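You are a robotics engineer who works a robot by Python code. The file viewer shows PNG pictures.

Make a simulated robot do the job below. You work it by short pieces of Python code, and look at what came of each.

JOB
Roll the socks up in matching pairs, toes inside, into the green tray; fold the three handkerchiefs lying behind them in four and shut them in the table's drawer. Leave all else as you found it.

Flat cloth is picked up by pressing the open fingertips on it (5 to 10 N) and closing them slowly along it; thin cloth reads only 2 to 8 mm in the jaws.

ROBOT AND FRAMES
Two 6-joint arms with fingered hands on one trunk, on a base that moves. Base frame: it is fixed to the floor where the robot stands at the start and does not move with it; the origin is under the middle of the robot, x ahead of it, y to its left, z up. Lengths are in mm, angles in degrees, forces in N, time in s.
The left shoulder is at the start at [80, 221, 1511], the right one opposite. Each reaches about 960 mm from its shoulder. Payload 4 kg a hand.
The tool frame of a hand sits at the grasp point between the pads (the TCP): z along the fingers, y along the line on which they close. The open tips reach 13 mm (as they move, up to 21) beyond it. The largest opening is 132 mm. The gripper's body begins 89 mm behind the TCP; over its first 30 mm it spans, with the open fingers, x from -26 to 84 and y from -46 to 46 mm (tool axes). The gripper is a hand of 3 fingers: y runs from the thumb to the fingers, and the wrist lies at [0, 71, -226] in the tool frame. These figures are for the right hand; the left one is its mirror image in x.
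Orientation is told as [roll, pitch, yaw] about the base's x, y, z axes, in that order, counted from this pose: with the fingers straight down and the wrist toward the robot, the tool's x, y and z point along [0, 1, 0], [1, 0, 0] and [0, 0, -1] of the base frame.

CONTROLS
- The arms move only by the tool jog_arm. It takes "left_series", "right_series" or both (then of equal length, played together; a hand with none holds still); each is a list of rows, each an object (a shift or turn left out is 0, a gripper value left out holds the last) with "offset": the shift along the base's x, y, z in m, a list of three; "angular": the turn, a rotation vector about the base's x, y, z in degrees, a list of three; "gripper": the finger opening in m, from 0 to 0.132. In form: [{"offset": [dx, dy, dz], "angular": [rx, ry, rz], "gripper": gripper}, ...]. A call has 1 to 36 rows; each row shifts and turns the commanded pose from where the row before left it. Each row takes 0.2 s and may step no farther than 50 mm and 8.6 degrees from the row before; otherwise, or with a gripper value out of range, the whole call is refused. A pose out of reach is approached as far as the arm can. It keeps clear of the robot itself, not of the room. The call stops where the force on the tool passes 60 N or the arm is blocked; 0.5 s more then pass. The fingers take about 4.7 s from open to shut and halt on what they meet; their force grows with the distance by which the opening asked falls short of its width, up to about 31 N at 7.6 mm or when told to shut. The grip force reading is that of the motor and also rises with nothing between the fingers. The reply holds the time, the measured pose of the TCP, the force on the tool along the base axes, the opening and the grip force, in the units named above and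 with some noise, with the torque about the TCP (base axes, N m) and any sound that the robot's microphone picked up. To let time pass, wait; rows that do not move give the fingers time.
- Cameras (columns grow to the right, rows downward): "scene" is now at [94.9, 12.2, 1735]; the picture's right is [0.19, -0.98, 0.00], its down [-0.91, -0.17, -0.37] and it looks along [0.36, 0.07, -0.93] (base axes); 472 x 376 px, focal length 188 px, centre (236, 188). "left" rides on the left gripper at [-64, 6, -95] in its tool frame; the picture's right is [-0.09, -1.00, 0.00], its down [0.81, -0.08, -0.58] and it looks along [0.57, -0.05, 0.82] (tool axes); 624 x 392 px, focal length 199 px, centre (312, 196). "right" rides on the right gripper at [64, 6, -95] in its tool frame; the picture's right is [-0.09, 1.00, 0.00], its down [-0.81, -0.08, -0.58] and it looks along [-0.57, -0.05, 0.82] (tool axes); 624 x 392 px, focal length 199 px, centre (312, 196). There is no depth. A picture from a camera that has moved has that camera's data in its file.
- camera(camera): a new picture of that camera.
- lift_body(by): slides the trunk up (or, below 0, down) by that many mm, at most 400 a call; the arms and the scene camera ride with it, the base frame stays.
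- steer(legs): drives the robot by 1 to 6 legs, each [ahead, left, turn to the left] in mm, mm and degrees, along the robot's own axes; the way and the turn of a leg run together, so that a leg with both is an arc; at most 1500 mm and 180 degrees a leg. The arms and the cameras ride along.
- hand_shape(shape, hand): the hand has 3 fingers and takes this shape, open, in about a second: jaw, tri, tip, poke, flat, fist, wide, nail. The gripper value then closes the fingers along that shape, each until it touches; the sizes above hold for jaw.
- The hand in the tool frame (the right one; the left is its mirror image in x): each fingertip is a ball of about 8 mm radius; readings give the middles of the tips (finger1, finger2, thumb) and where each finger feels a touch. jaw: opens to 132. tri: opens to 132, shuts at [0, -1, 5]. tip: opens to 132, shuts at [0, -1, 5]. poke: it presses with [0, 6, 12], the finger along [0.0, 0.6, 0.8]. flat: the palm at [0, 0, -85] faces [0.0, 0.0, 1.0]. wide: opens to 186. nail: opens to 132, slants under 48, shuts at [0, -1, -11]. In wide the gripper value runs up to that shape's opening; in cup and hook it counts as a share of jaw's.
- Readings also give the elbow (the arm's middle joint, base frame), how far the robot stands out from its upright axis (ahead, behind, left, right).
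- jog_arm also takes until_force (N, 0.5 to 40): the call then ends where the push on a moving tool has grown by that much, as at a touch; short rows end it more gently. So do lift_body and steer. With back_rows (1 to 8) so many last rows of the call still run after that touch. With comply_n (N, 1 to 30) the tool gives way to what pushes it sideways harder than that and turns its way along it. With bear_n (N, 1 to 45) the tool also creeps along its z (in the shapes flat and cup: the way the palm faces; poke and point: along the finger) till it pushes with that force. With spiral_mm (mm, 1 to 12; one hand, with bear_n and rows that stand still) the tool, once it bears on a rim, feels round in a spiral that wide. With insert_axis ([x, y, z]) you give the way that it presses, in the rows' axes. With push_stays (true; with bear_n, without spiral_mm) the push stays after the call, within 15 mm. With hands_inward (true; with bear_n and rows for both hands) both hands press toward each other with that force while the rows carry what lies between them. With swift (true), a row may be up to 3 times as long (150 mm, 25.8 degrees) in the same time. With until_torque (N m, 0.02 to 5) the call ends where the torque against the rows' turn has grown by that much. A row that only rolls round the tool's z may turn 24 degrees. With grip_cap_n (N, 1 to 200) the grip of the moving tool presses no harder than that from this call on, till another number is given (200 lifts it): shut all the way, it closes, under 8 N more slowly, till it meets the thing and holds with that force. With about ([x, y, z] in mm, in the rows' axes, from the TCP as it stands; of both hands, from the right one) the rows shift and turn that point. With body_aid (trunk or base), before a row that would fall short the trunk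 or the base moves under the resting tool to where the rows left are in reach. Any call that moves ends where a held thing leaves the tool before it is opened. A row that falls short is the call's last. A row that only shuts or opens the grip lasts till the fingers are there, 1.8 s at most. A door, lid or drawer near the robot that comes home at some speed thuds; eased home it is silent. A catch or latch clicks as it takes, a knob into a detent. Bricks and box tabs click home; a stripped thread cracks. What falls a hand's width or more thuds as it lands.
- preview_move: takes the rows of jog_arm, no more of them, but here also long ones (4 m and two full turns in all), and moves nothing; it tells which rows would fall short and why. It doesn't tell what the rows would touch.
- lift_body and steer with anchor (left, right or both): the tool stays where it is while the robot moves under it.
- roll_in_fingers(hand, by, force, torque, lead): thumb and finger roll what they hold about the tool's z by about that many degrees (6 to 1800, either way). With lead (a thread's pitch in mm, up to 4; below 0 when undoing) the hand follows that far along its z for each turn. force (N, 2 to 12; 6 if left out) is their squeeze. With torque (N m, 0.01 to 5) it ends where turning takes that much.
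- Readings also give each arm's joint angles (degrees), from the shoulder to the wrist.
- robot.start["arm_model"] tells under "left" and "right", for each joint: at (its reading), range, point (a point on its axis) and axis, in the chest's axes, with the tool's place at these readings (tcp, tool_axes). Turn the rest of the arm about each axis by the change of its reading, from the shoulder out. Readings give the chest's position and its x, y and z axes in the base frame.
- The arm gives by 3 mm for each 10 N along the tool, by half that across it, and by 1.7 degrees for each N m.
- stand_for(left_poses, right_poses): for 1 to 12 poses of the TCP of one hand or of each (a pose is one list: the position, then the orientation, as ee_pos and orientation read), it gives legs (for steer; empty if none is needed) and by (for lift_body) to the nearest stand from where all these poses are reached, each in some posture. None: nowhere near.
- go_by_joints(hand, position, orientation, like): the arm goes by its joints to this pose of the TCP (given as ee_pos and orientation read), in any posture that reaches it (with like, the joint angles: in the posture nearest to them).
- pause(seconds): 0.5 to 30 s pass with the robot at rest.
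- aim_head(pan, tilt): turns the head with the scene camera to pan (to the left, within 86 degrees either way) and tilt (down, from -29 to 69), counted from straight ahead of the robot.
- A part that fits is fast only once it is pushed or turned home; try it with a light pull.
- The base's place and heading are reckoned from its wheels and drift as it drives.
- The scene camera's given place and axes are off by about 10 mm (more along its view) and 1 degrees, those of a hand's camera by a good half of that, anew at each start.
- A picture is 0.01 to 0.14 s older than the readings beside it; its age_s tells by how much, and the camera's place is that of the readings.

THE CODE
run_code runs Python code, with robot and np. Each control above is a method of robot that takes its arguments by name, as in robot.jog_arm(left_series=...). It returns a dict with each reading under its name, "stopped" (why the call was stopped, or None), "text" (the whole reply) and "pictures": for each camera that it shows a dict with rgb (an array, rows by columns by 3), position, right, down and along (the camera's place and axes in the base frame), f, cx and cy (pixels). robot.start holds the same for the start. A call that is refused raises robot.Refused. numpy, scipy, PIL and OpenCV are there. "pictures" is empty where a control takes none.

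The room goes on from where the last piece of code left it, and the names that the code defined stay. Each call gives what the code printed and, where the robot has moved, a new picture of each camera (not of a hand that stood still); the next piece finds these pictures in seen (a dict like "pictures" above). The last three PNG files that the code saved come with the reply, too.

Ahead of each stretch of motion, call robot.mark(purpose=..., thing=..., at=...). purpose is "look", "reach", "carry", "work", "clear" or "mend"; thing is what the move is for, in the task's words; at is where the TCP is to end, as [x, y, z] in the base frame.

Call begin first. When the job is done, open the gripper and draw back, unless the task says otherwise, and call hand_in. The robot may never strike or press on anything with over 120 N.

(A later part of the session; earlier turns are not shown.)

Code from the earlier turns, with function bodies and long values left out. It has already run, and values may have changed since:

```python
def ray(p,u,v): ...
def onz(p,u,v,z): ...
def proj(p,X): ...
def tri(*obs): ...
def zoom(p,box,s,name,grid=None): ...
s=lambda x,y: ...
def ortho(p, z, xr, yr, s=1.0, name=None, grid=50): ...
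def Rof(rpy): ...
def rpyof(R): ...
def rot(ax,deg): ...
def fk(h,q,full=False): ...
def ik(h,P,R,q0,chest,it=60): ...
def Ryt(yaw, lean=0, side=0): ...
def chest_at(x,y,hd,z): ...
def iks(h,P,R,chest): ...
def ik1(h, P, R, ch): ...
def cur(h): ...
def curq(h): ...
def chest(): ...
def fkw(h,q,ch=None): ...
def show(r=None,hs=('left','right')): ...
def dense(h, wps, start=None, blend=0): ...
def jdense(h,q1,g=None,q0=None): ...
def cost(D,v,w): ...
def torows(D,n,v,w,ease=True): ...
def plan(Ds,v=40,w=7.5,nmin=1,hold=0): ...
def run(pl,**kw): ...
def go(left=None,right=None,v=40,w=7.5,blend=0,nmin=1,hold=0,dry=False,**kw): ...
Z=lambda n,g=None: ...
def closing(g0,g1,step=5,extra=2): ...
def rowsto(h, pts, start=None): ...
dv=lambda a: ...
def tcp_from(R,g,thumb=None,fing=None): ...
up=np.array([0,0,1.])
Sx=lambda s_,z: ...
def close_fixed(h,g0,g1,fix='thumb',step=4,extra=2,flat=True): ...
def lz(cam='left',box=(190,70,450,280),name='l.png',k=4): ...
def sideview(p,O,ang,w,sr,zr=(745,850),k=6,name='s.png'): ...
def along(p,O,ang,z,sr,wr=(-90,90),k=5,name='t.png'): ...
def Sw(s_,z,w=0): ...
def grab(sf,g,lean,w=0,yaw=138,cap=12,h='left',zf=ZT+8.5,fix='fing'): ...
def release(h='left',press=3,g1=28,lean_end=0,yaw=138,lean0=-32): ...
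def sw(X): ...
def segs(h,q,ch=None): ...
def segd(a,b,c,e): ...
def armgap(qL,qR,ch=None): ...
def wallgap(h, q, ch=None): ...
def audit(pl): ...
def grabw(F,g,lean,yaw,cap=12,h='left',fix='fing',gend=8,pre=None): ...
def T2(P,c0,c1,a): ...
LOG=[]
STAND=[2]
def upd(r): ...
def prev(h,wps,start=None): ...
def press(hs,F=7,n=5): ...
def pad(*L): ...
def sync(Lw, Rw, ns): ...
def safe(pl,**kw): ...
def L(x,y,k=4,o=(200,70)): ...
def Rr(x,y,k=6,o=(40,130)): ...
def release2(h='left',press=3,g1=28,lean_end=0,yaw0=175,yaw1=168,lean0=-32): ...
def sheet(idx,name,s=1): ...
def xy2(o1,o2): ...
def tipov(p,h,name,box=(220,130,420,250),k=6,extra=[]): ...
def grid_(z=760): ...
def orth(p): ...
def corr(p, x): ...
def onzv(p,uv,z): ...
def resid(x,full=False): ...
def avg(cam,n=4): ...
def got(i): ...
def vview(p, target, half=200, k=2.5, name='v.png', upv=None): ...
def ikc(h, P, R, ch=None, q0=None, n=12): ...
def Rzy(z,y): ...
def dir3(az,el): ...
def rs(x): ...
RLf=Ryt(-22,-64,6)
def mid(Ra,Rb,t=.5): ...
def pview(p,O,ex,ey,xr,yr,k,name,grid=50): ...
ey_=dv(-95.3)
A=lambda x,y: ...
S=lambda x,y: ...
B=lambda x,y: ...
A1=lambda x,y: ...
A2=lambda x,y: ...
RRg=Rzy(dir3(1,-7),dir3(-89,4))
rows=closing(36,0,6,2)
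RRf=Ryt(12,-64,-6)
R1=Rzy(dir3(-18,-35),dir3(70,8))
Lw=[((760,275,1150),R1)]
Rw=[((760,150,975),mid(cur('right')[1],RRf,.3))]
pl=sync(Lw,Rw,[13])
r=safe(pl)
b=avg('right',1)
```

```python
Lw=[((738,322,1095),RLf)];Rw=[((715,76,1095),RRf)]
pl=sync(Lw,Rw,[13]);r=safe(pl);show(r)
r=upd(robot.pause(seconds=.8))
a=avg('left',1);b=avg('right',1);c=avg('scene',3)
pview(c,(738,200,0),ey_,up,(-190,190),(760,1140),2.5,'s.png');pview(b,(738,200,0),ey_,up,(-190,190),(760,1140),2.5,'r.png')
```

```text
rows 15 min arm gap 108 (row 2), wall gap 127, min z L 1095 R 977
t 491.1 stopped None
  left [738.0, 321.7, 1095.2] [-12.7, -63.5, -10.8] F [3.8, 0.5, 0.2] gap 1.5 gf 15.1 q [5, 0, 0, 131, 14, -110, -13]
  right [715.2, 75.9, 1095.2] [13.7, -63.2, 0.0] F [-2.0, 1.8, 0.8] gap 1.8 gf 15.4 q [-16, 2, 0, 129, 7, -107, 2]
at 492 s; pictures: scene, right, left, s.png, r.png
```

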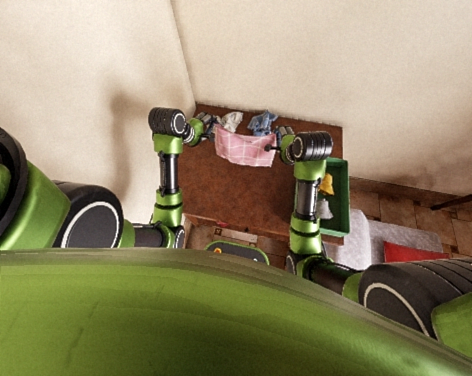

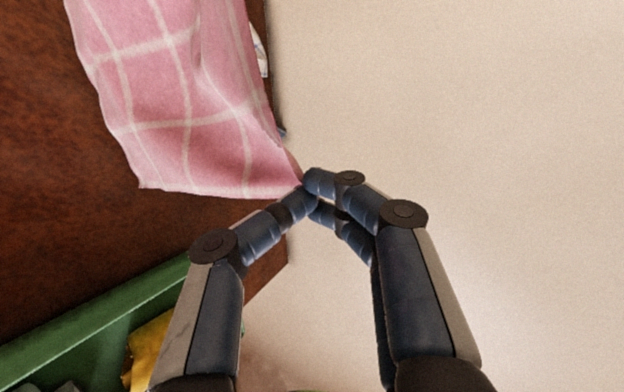

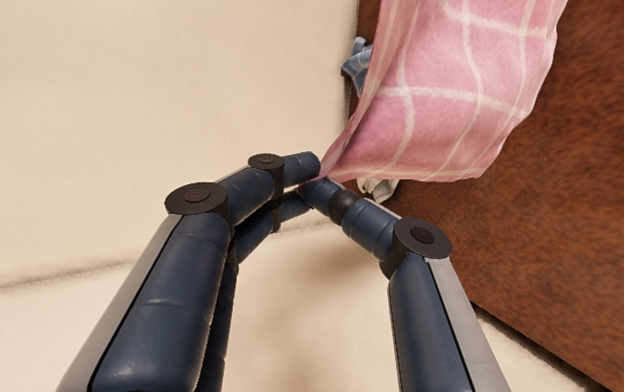

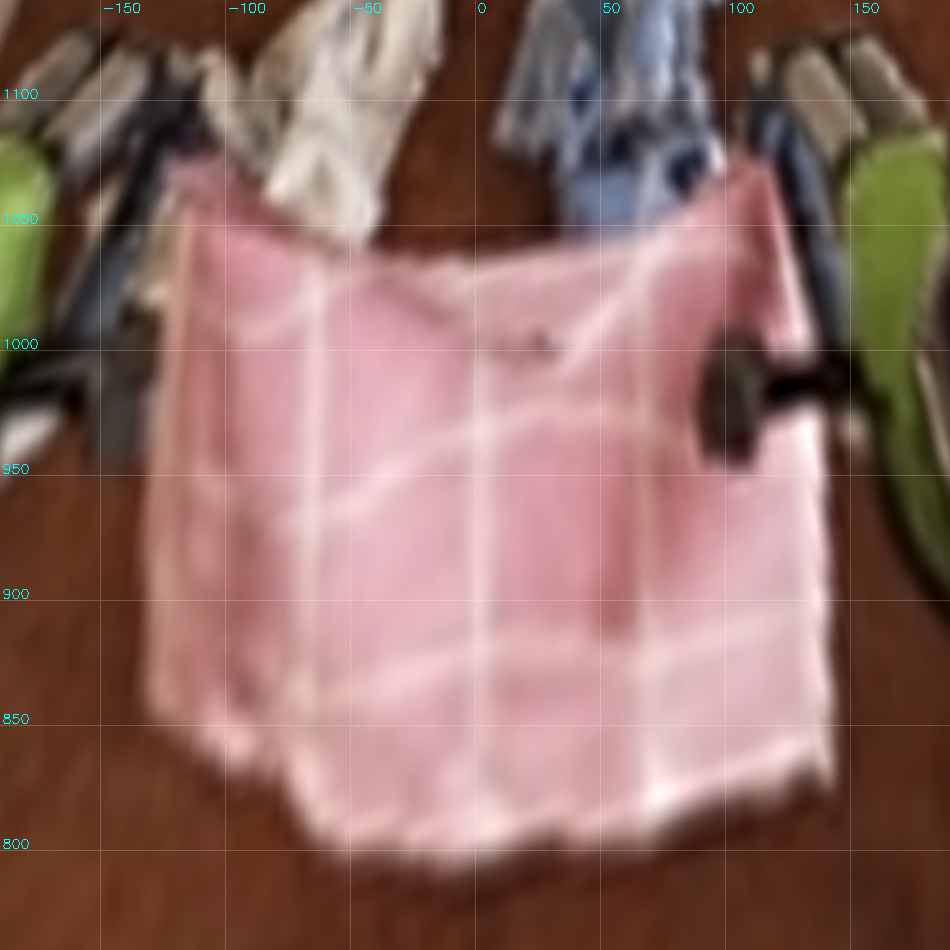

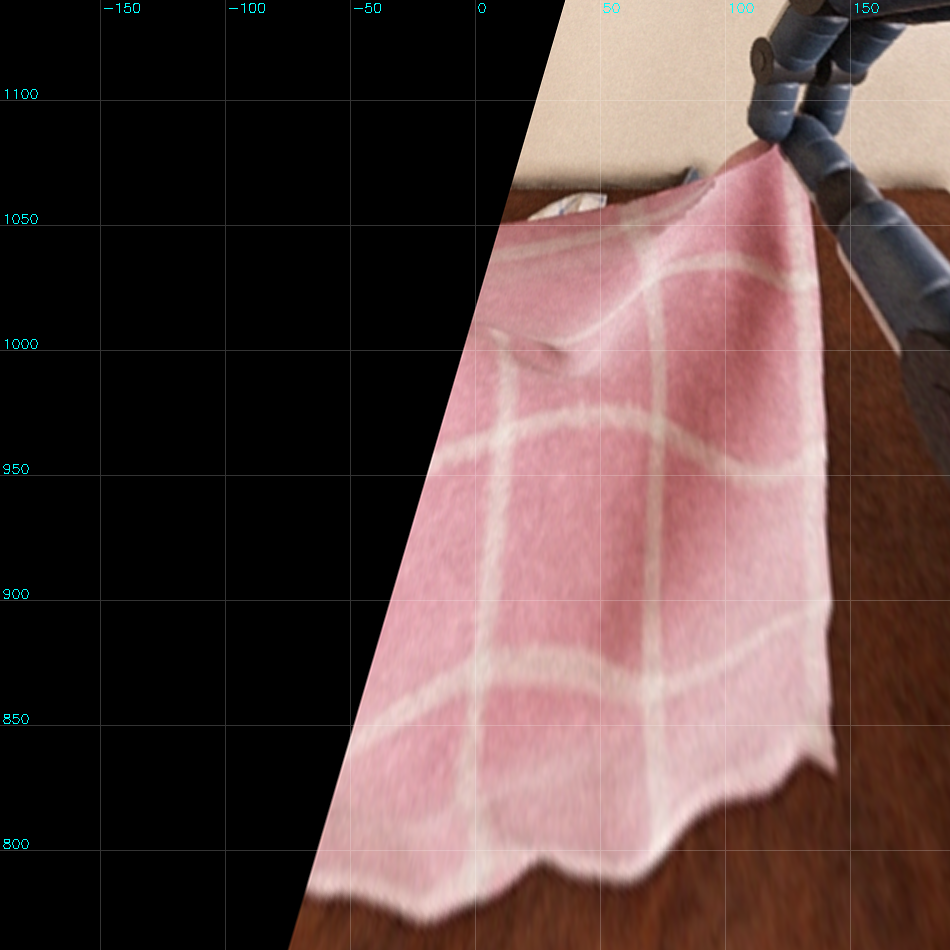

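```python
eL=dv(84.7);eF=dv(-5.3)
PL,RL_=cur('left');PR,RR_=cur('right')
r=run(sync([(PL+eL*9,None)],[(PR-eL*9,None)],[2]));show(r)
r=upd(robot.steer(legs=[[-140,0,0]]));STAND[0]+=1;show(r);print(r['robot x, y, heading'],r['chest position'])
r=upd(robot.pause(seconds=.8))
a=avg('left',1);b=avg('right',1);c=avg('scene',3)
M0=(cur('left')[0]+cur('right')[0])/2;print(M0)
pview(c,(M0[0]+10,M0[1],0),ey_,up,(-190,190),(760,1140),2.5,'s.png')
```

```text
t 493.6 stopped None
  left [738.4, 330.0, 1095.6] [-12.8, -63.5, -10.7] F [3.4, -1.2, -0.1] gap 1.5 gf 15.1 q [6, 0, 0, 131, 15, -110, -14]
  right [714.5, 67.5, 1095.2] [13.7, -63.2, 0.0] F [-2.0, 3.9, 0.8] gap 1.8 gf 15.4 q [-14, 2, 0, 129, 7, -107, 1]
t 495.8 stopped None
  left [599.9, 343.6, 1094.6] [-12.8, -63.5, -10.7] F [3.3, -1.2, -0.1] gap 1.5 gf 14.8 q [6, 0, 0, 131, 15, -110, -14]
  right [575.6, 80.3, 1094.9] [13.7, -63.2, -0.1] F [-2.1, 3.9, 0.8] gap 1.8 gf 14.9 q [-14, 2, 0, 129, 7, -107, 1]
[23.4, 209.1, -5.5] [26.0, 206.1, 1435.9]
[ 586.7   212.15 1095.5 ]
at 497 s; pictures: scene, right, left, s.png
```

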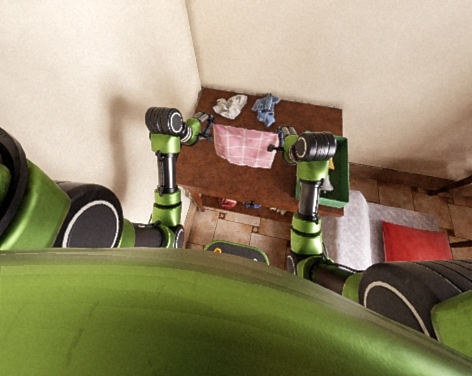

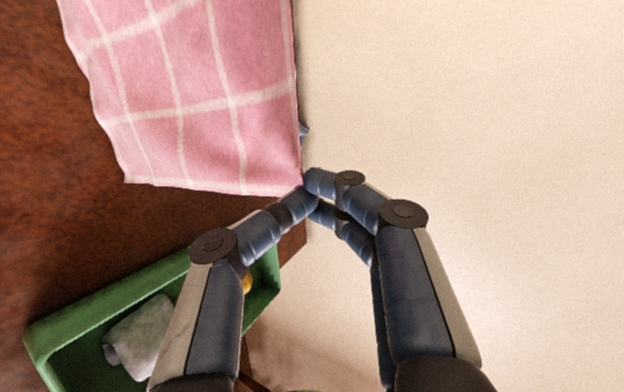

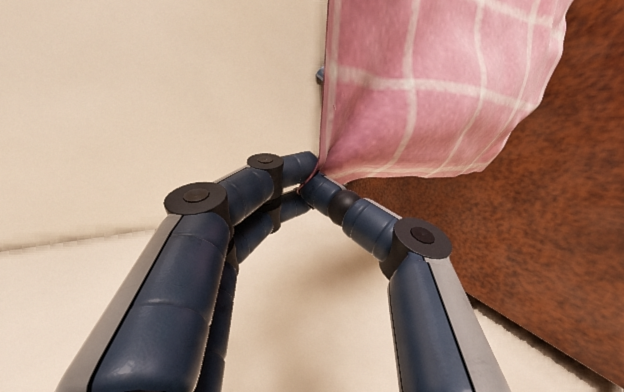

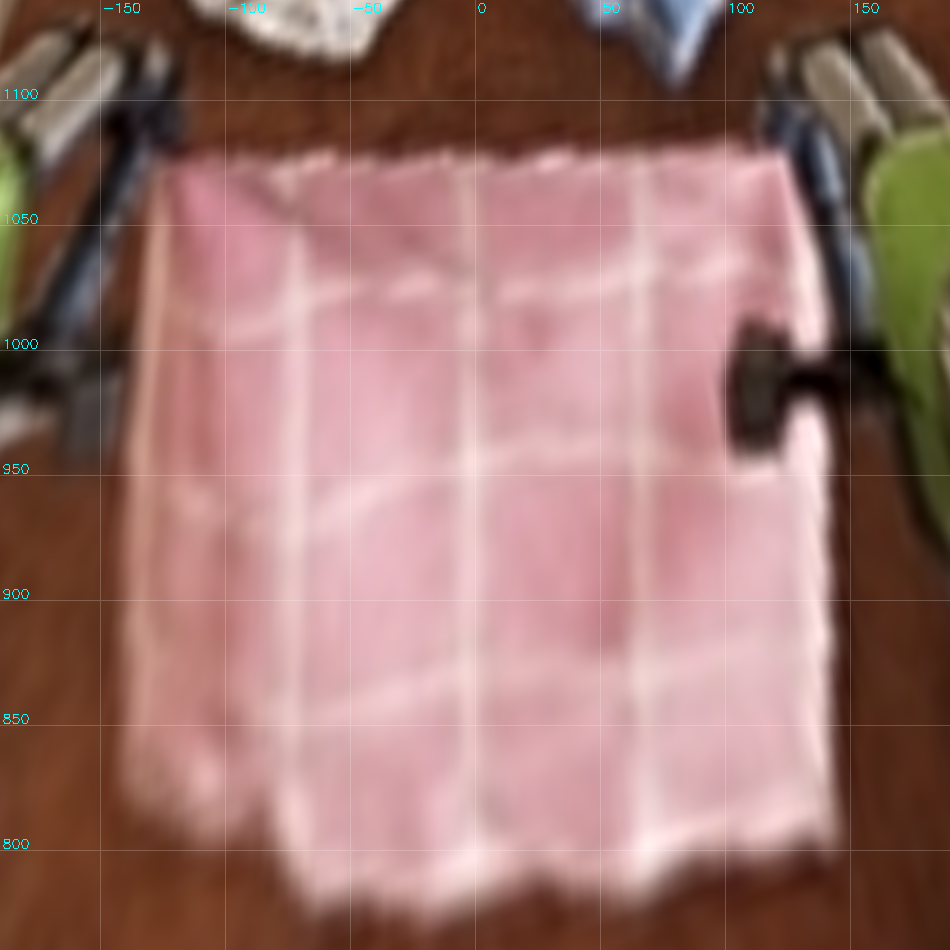

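```python
robot.mark(purpose='work',thing='pink handkerchief',at=[790,325,912])
PL,_=cur('left');PR,_=cur('right');M0=(PL+PR)/2;HW=np.linalg.norm((PL-PR)[:2])/2
def two(s,z,lean,hw=None,dy=0,skew=0,yaw=17,side=6):
    hw=hw or HW;m=M0*[1,1,0]+eF*s+up*z+eL*dy
    return (m+eL*hw+eF*skew,Ryt(-5.3-yaw,lean,side)),(m-eL*hw-eF*skew,Ryt(-5.3+yaw,lean,-side))
W=[two(-10,1062,-64),two(40,1022,-62),two(120,965,-58),two(195,912,-54)]
pl=sync([w[0] for w in W],[w[1] for w in W],[3,4,5,5]);r=safe(pl);show(r)
a=avg('left',2);b=avg('right',2);c=avg('scene',4)
ortho(c,762,(520,860),(20,400),2.6,'s.png',50);ortho(a,762,(520,860),(20,400),2.6,'l.png',20);ortho(b,762,(520,860),(20,400),2.6,'r.png',20);
```

```text
rows 19 min arm gap 153 (row 17), wall gap 121, min z L 912 R 912
t 501.7 stopped None
  left [792.6, 325.0, 911.5] [-10.2, -53.8, -13.8] F [2.9, -0.8, 0.1] gap 1.5 gf 14.7 q [3, 26, 0, 68, 10, -82, -19]
  right [768.5, 62.4, 911.3] [10.5, -53.8, 3.2] F [-2.0, 3.1, 1.5] gap 1.5 gf 15.3 q [-9, 28, 0, 66, 8, -80, -8]
at 502 s; pictures: scene, right, left, s.png, l.png, r.png
```

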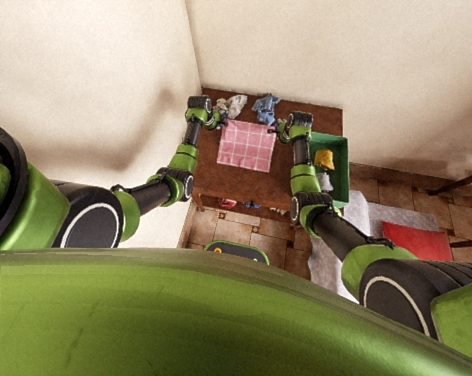

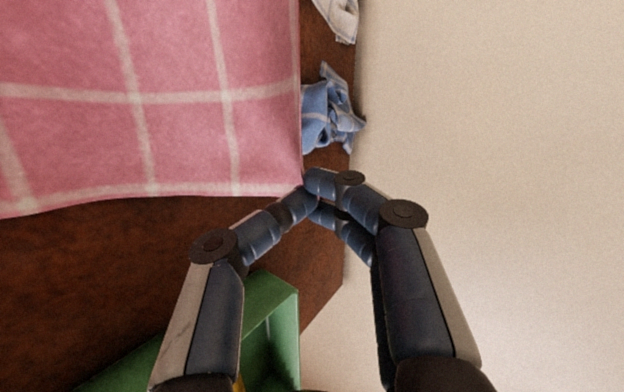

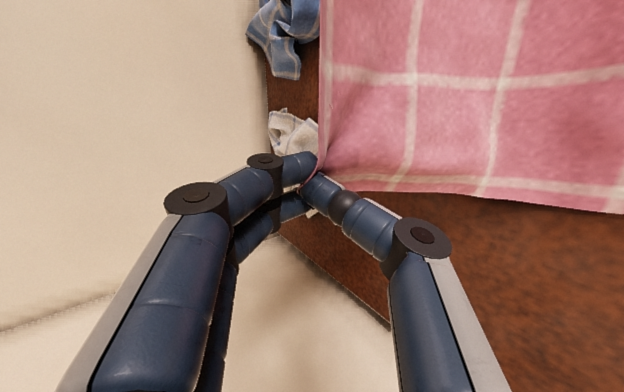

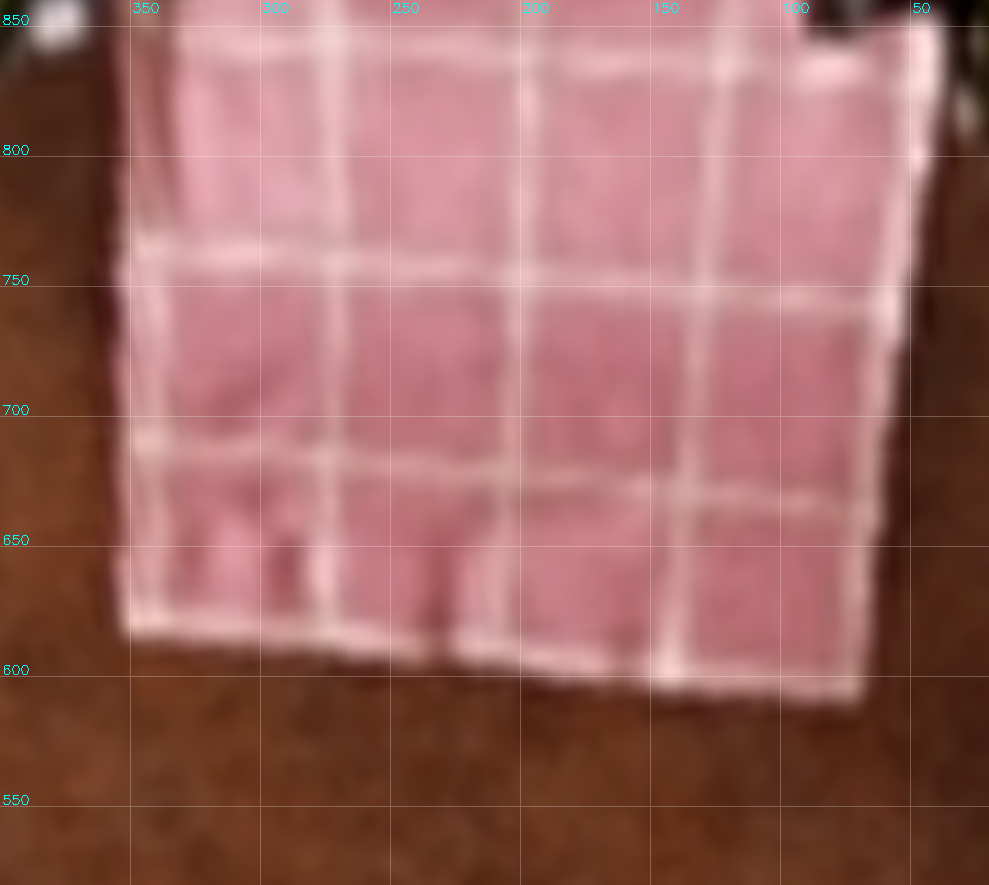

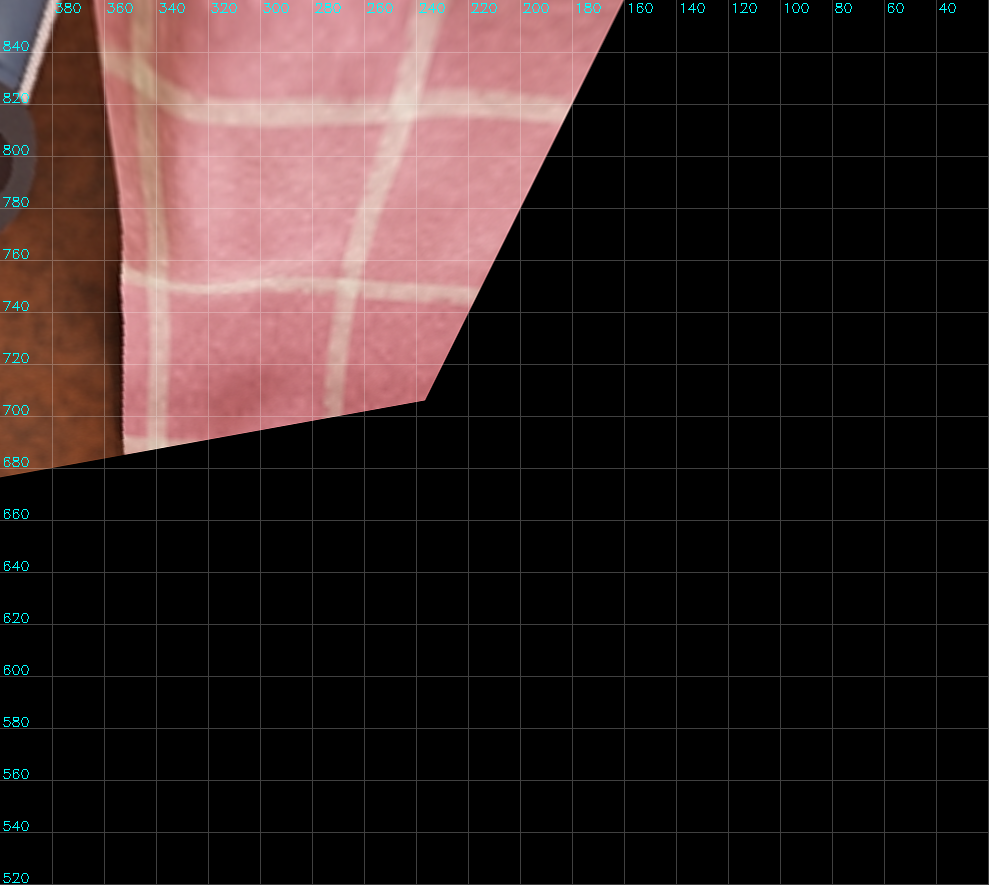

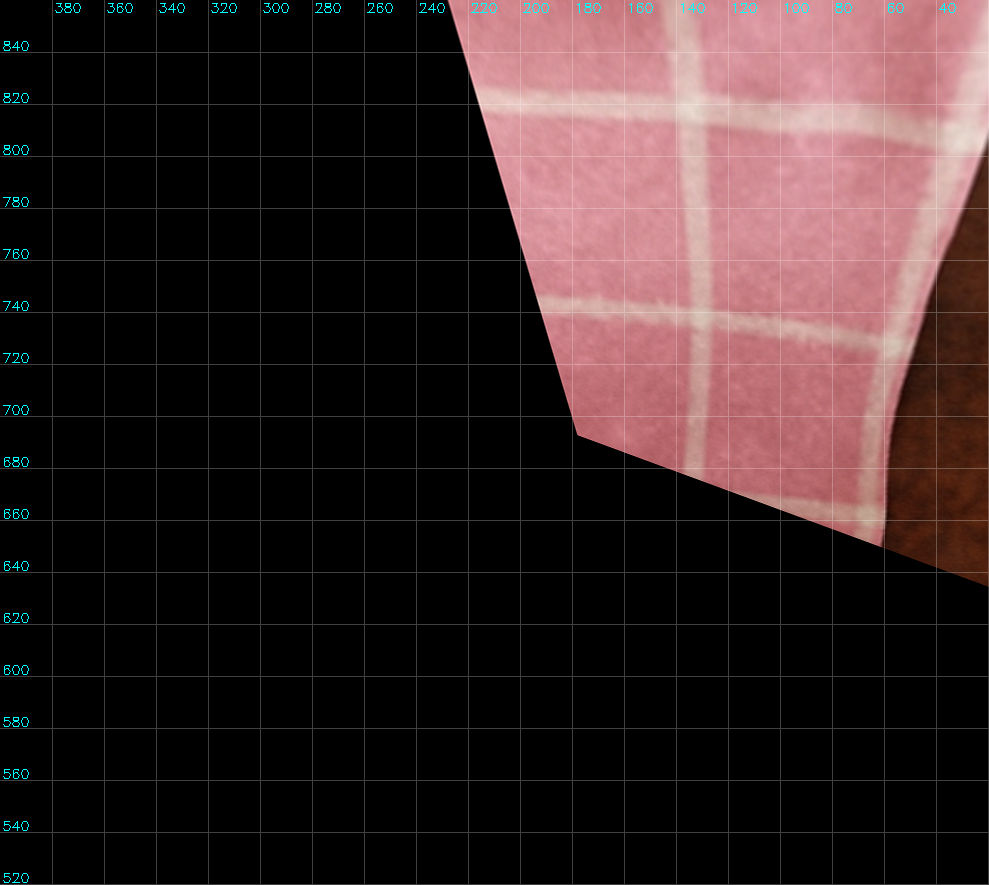

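```python
robot.mark(purpose='work',thing='pink handkerchief',at=[630,340,784])
W=[two(165,893,-52,dy=-1),two(112,880,-48,dy=-1),two(68,850,-43,dy=-1),two(42,812,-38,dy=-1)]
pl=sync([w[0] for w in W],[w[1] for w in W],[2,3,3,3]);r=safe(pl);show(r)
a=avg('left',2);b=avg('right',2);c=avg('scene',4)
ortho(c,762,(520,860),(20,400),2.6,'s.png',50);ortho(a,762,(520,860),(20,400),2.6,'l.png',20);ortho(b,762,(520,860),(20,400),2.6,'r.png',20);
```

```text
rows 13 min arm gap 145 (row 12), wall gap 127, min z L 812 R 812
t 504.9 stopped None
  left [640.0, 339.0, 812.3] [-7.8, -37.6, -17.5] F [3.1, -1.0, 0.1] gap 1.5 gf 14.9 q [2, 10, 0, 79, 5, -94, -19]
  right [615.8, 76.3, 812.2] [7.4, -37.7, 7.2] F [-1.1, 2.9, 1.3] gap 1.5 gf 15.3 q [-13, 13, 0, 76, 6, -91, -4]
at 505 s; pictures: scene, right, left, s.png, l.png, r.png
```

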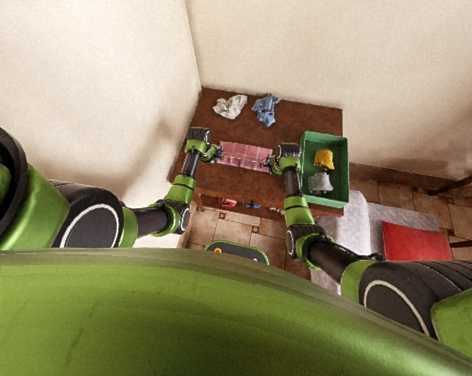

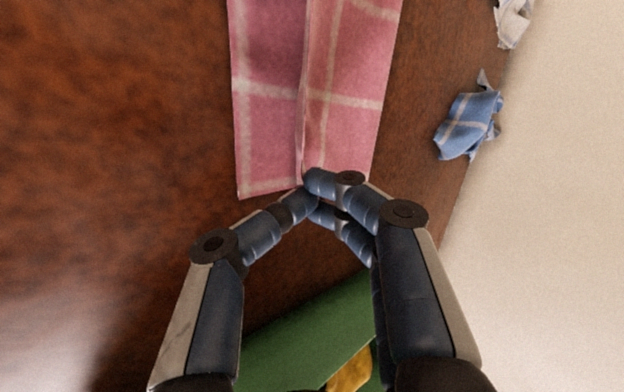

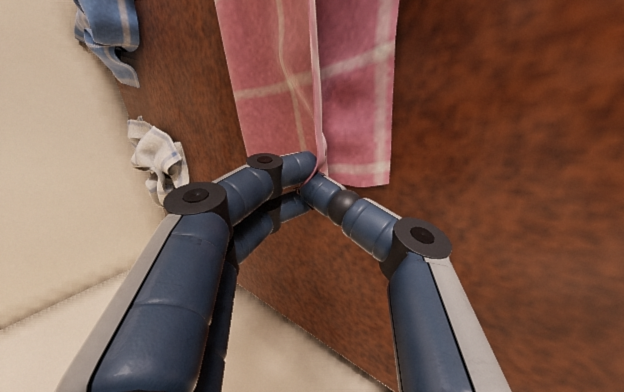

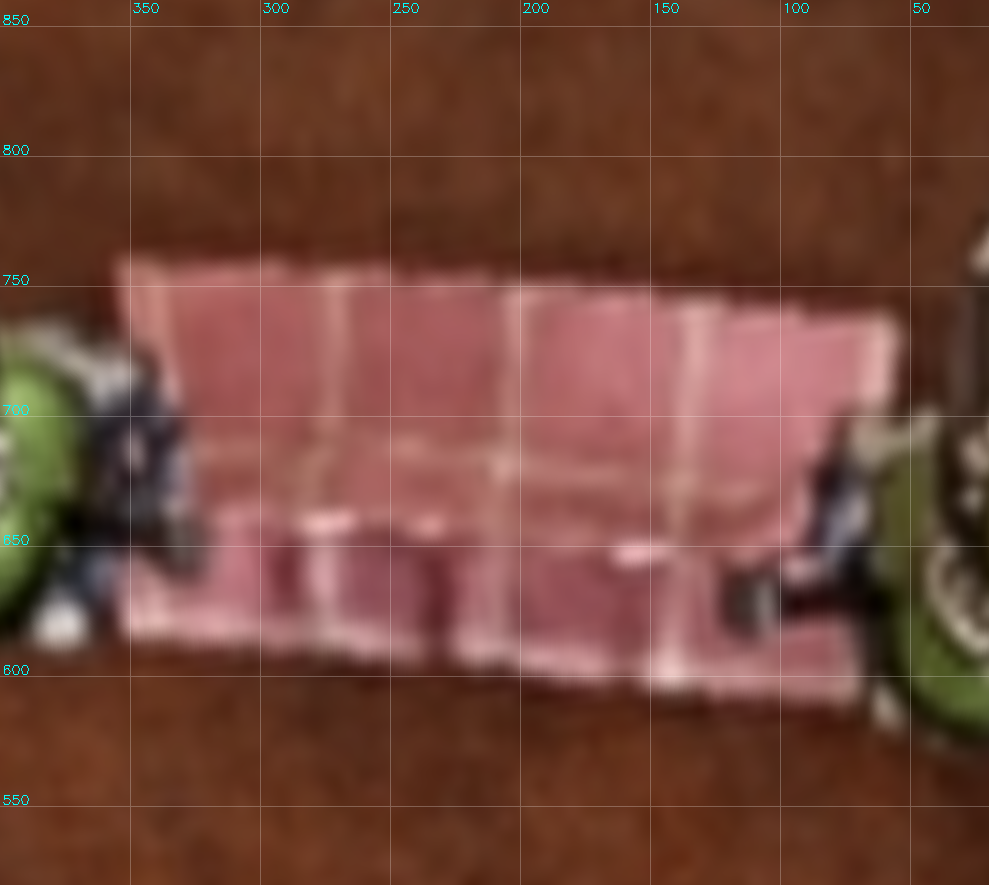

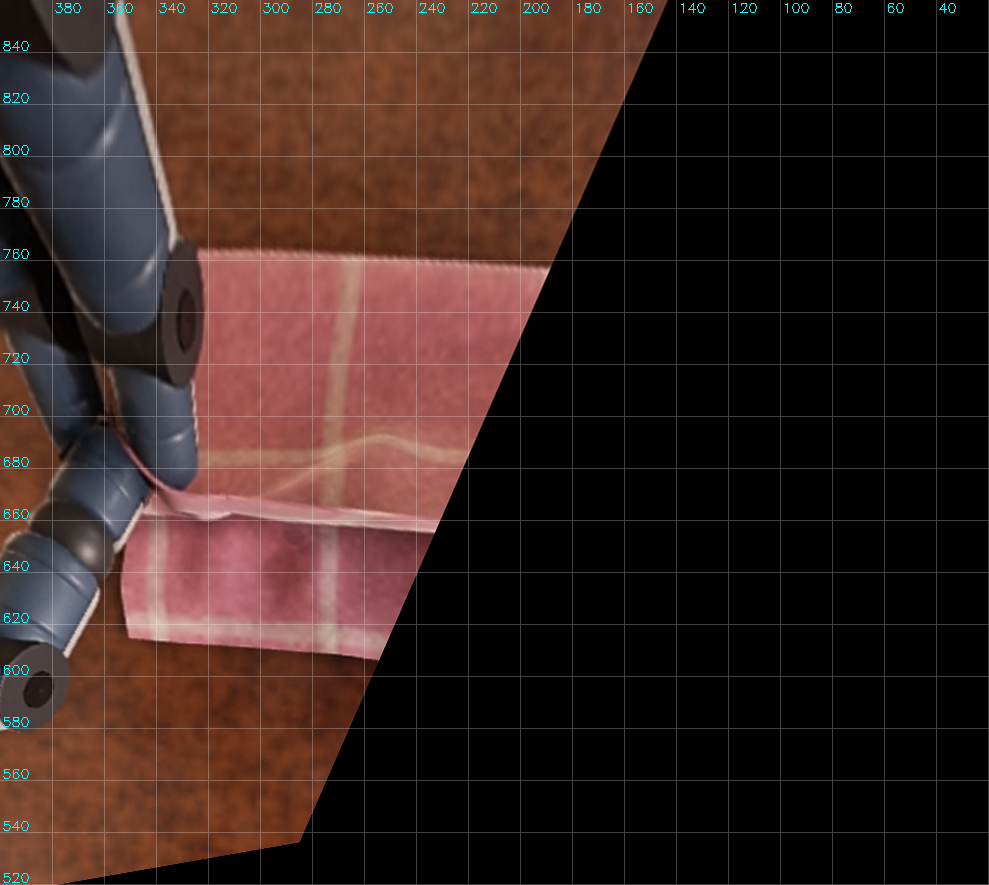

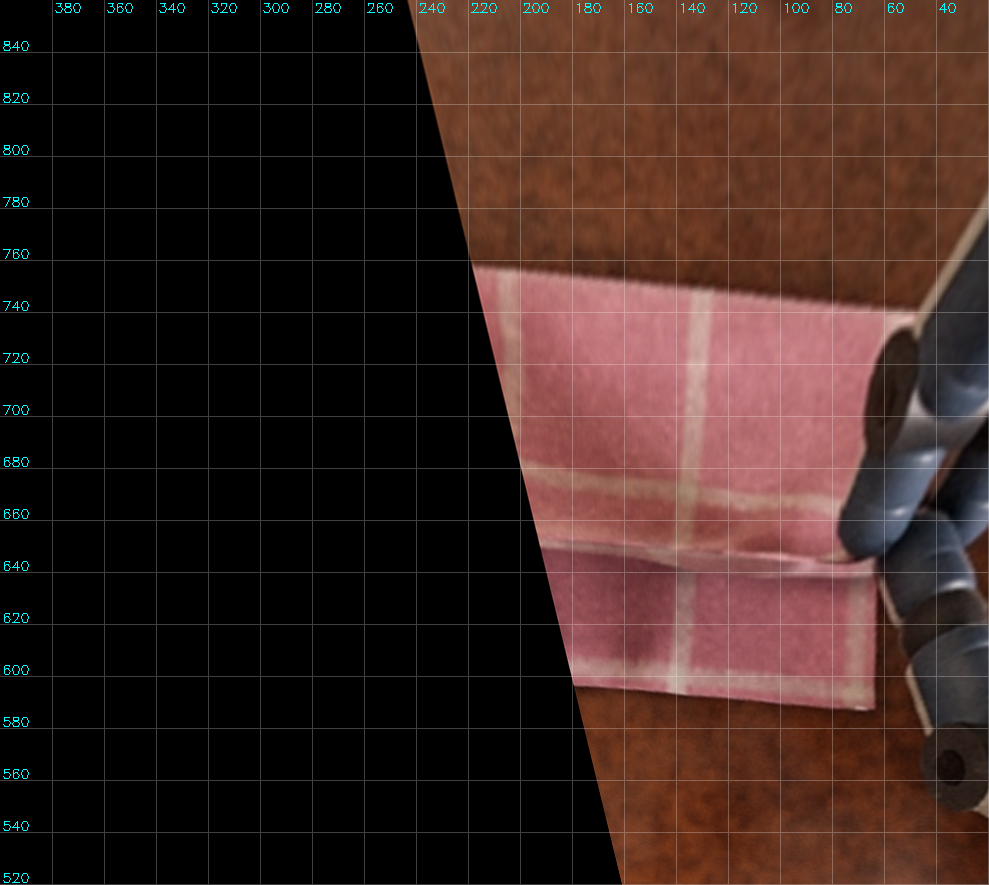

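```python
W=[two(30,794,-36,dy=-2,hw=HW-.5),two(26,783,-34,dy=-2,hw=HW-1)]
pl=sync([w[0] for w in W],[w[1] for w in W],[2,1]);r=safe(pl);show(r)
a0=avg('left',1);b0=avg('right',1)
robot.mark(purpose='clear',thing='pink handkerchief',at=[590,370,850])
def rel2(hs=('left','right'),g=22):
    out={}
    for h in hs:
        sg=1 if h=='left' else -1
        out[h+'_series']=[{'gripper':.010,'offset':[0,0,.001]},{'gripper':.016,'offset':((-eF*3+sg*eL*2+up*2)/1000).tolist()},{'gripper':g/1000,'offset':((-eF*7+sg*eL*5+up*3)/1000).tolist()},
           {'offset':((-eF*10+sg*eL*8+up*10)/1000).tolist()},{'offset':((-eF*8+sg*eL*8+up*22)/1000).tolist()},{'offset':((-eF*4+sg*eL*5+up*26)/1000).tolist()}]
    return upd(robot.jog_arm(**out))
r=rel2();show(r)
a=avg('left',2);b=avg('right',2);c=avg('scene',4)
ortho(c,763,(520,860),(20,400),2.6,'s.png',50);ortho(a,763,(520,860),(20,400),2.6,'l.png',20);ortho(b,763,(520,860),(20,400),2.6,'r.png',20);
```

```text
rows 5 min arm gap 141 (row 4), wall gap 141, min z L 783 R 783
t 506.2 stopped None
  left [625.2, 338.0, 782.7] [-7.0, -33.9, -18.5] F [2.7, -0.5, 0.4] gap 1.5 gf 14.5 q [1, 11, 0, 74, 4, -93, -18]
  right [600.7, 76.7, 783.2] [7.0, -33.7, 7.9] F [-1.0, 2.3, 1.2] gap 1.5 gf 15.1 q [-13, 13, 0, 71, 5, -91, -4]
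t 508.1 stopped None
  left [596.2, 369.2, 846.8] [-6.9, -33.8, -18.5] F [2.6, 0.7, -0.4] gap 21.8 gf 0.1 q [5, 5, 0, 92, 3, -105, -22]
  right [566.5, 51.9, 847.1] [7.0, -33.7, 7.9] F [-1.5, 0.9, 0.5] gap 22.0 gf 0.1 q [-11, 6, 0, 91, 5, -104, -6]
at 508 s; pictures: scene, right, left, s.png, l.png, r.png
```

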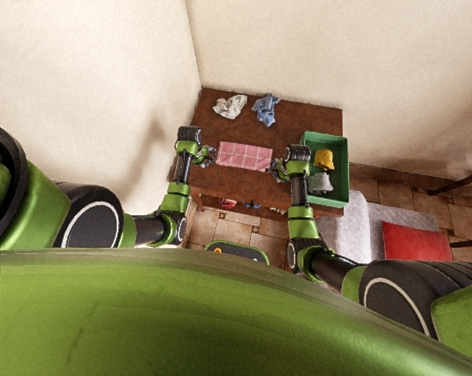

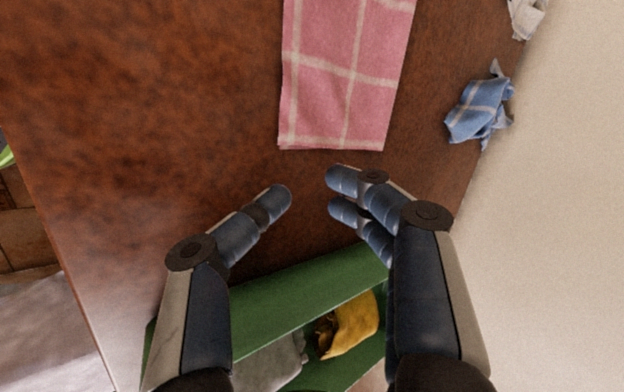

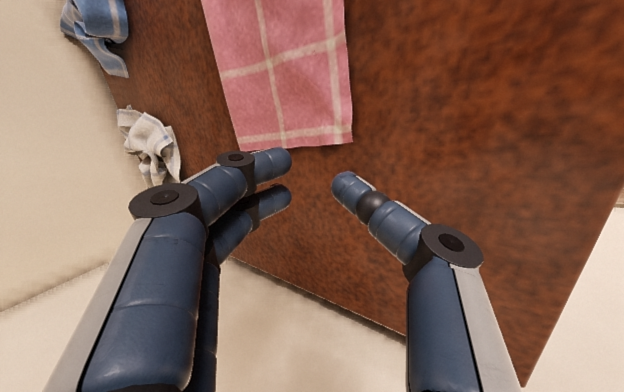

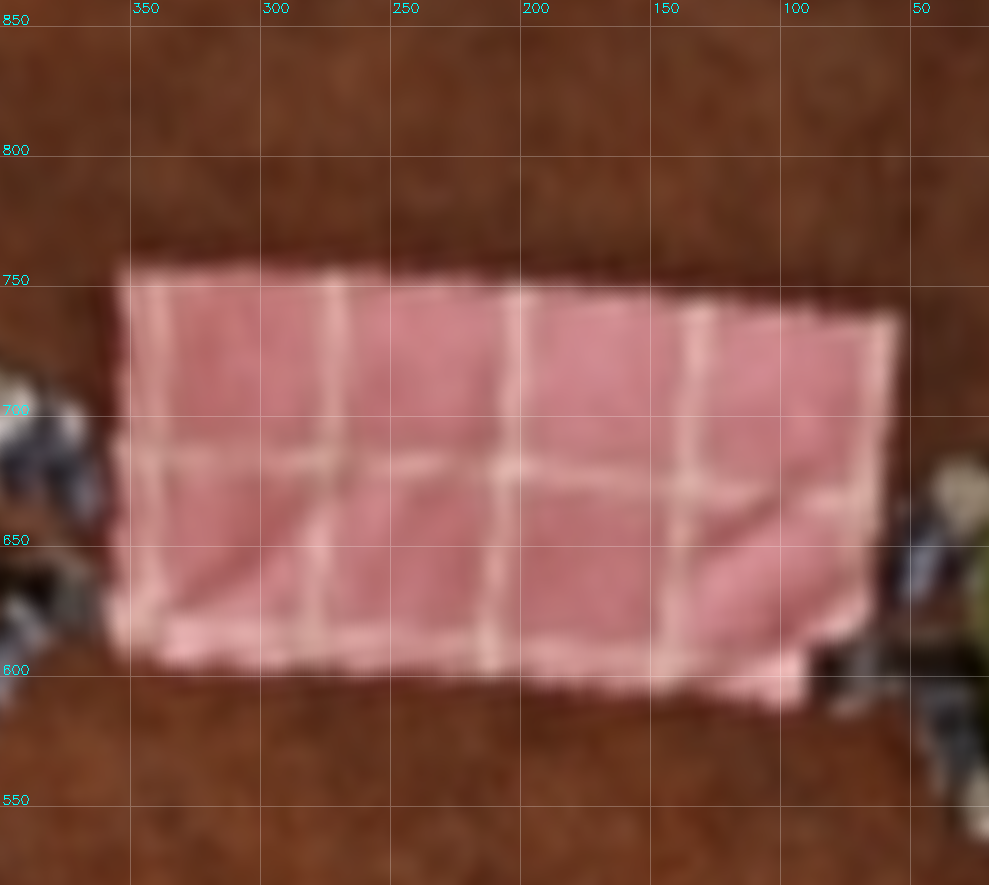

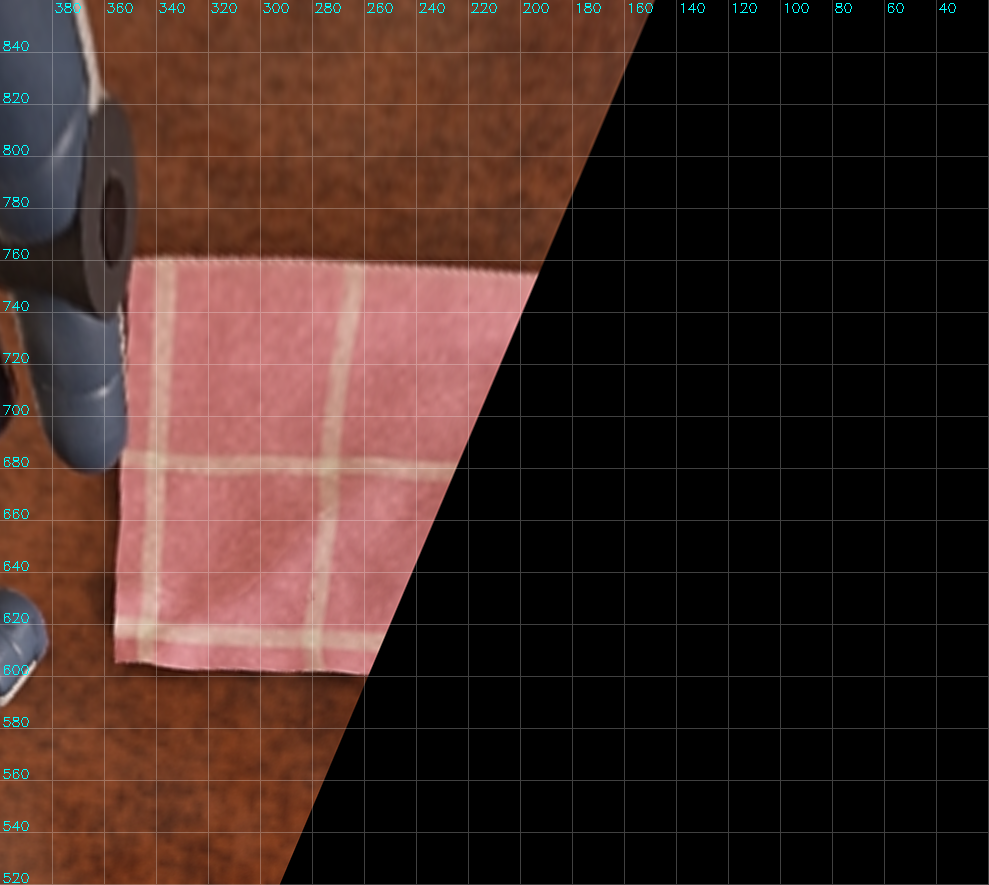

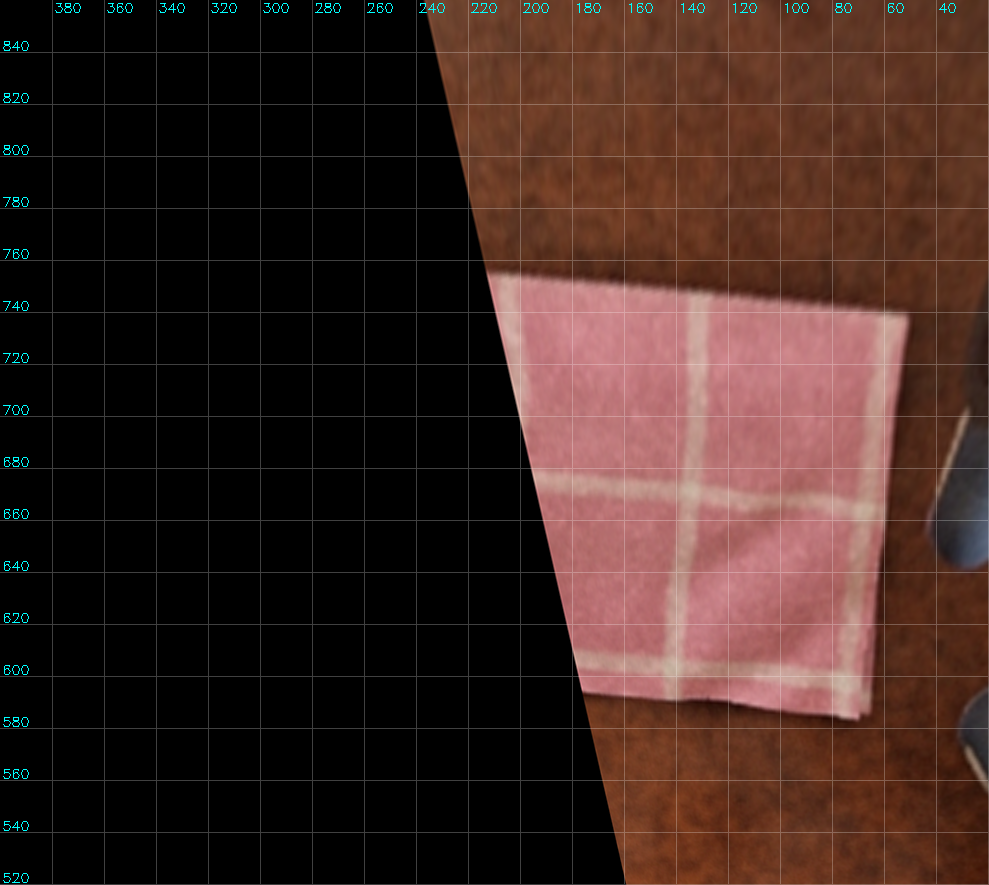

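```python
c=avg('scene',8);zoom(c,(170,165,350,245),8,'s.png')
for i in (120,124,c['id']): print(i,LOG[i]['position'])
zoom(LOG[94],(170,190,260,240),14,'t.png')
```

```text
120 [ 257.5  195.1 1659.6]
124 [ 258.6  194.9 1659.6]
171 [ 118.   208.8 1659.6]
at 508 s; pictures: s.png, t.png
```

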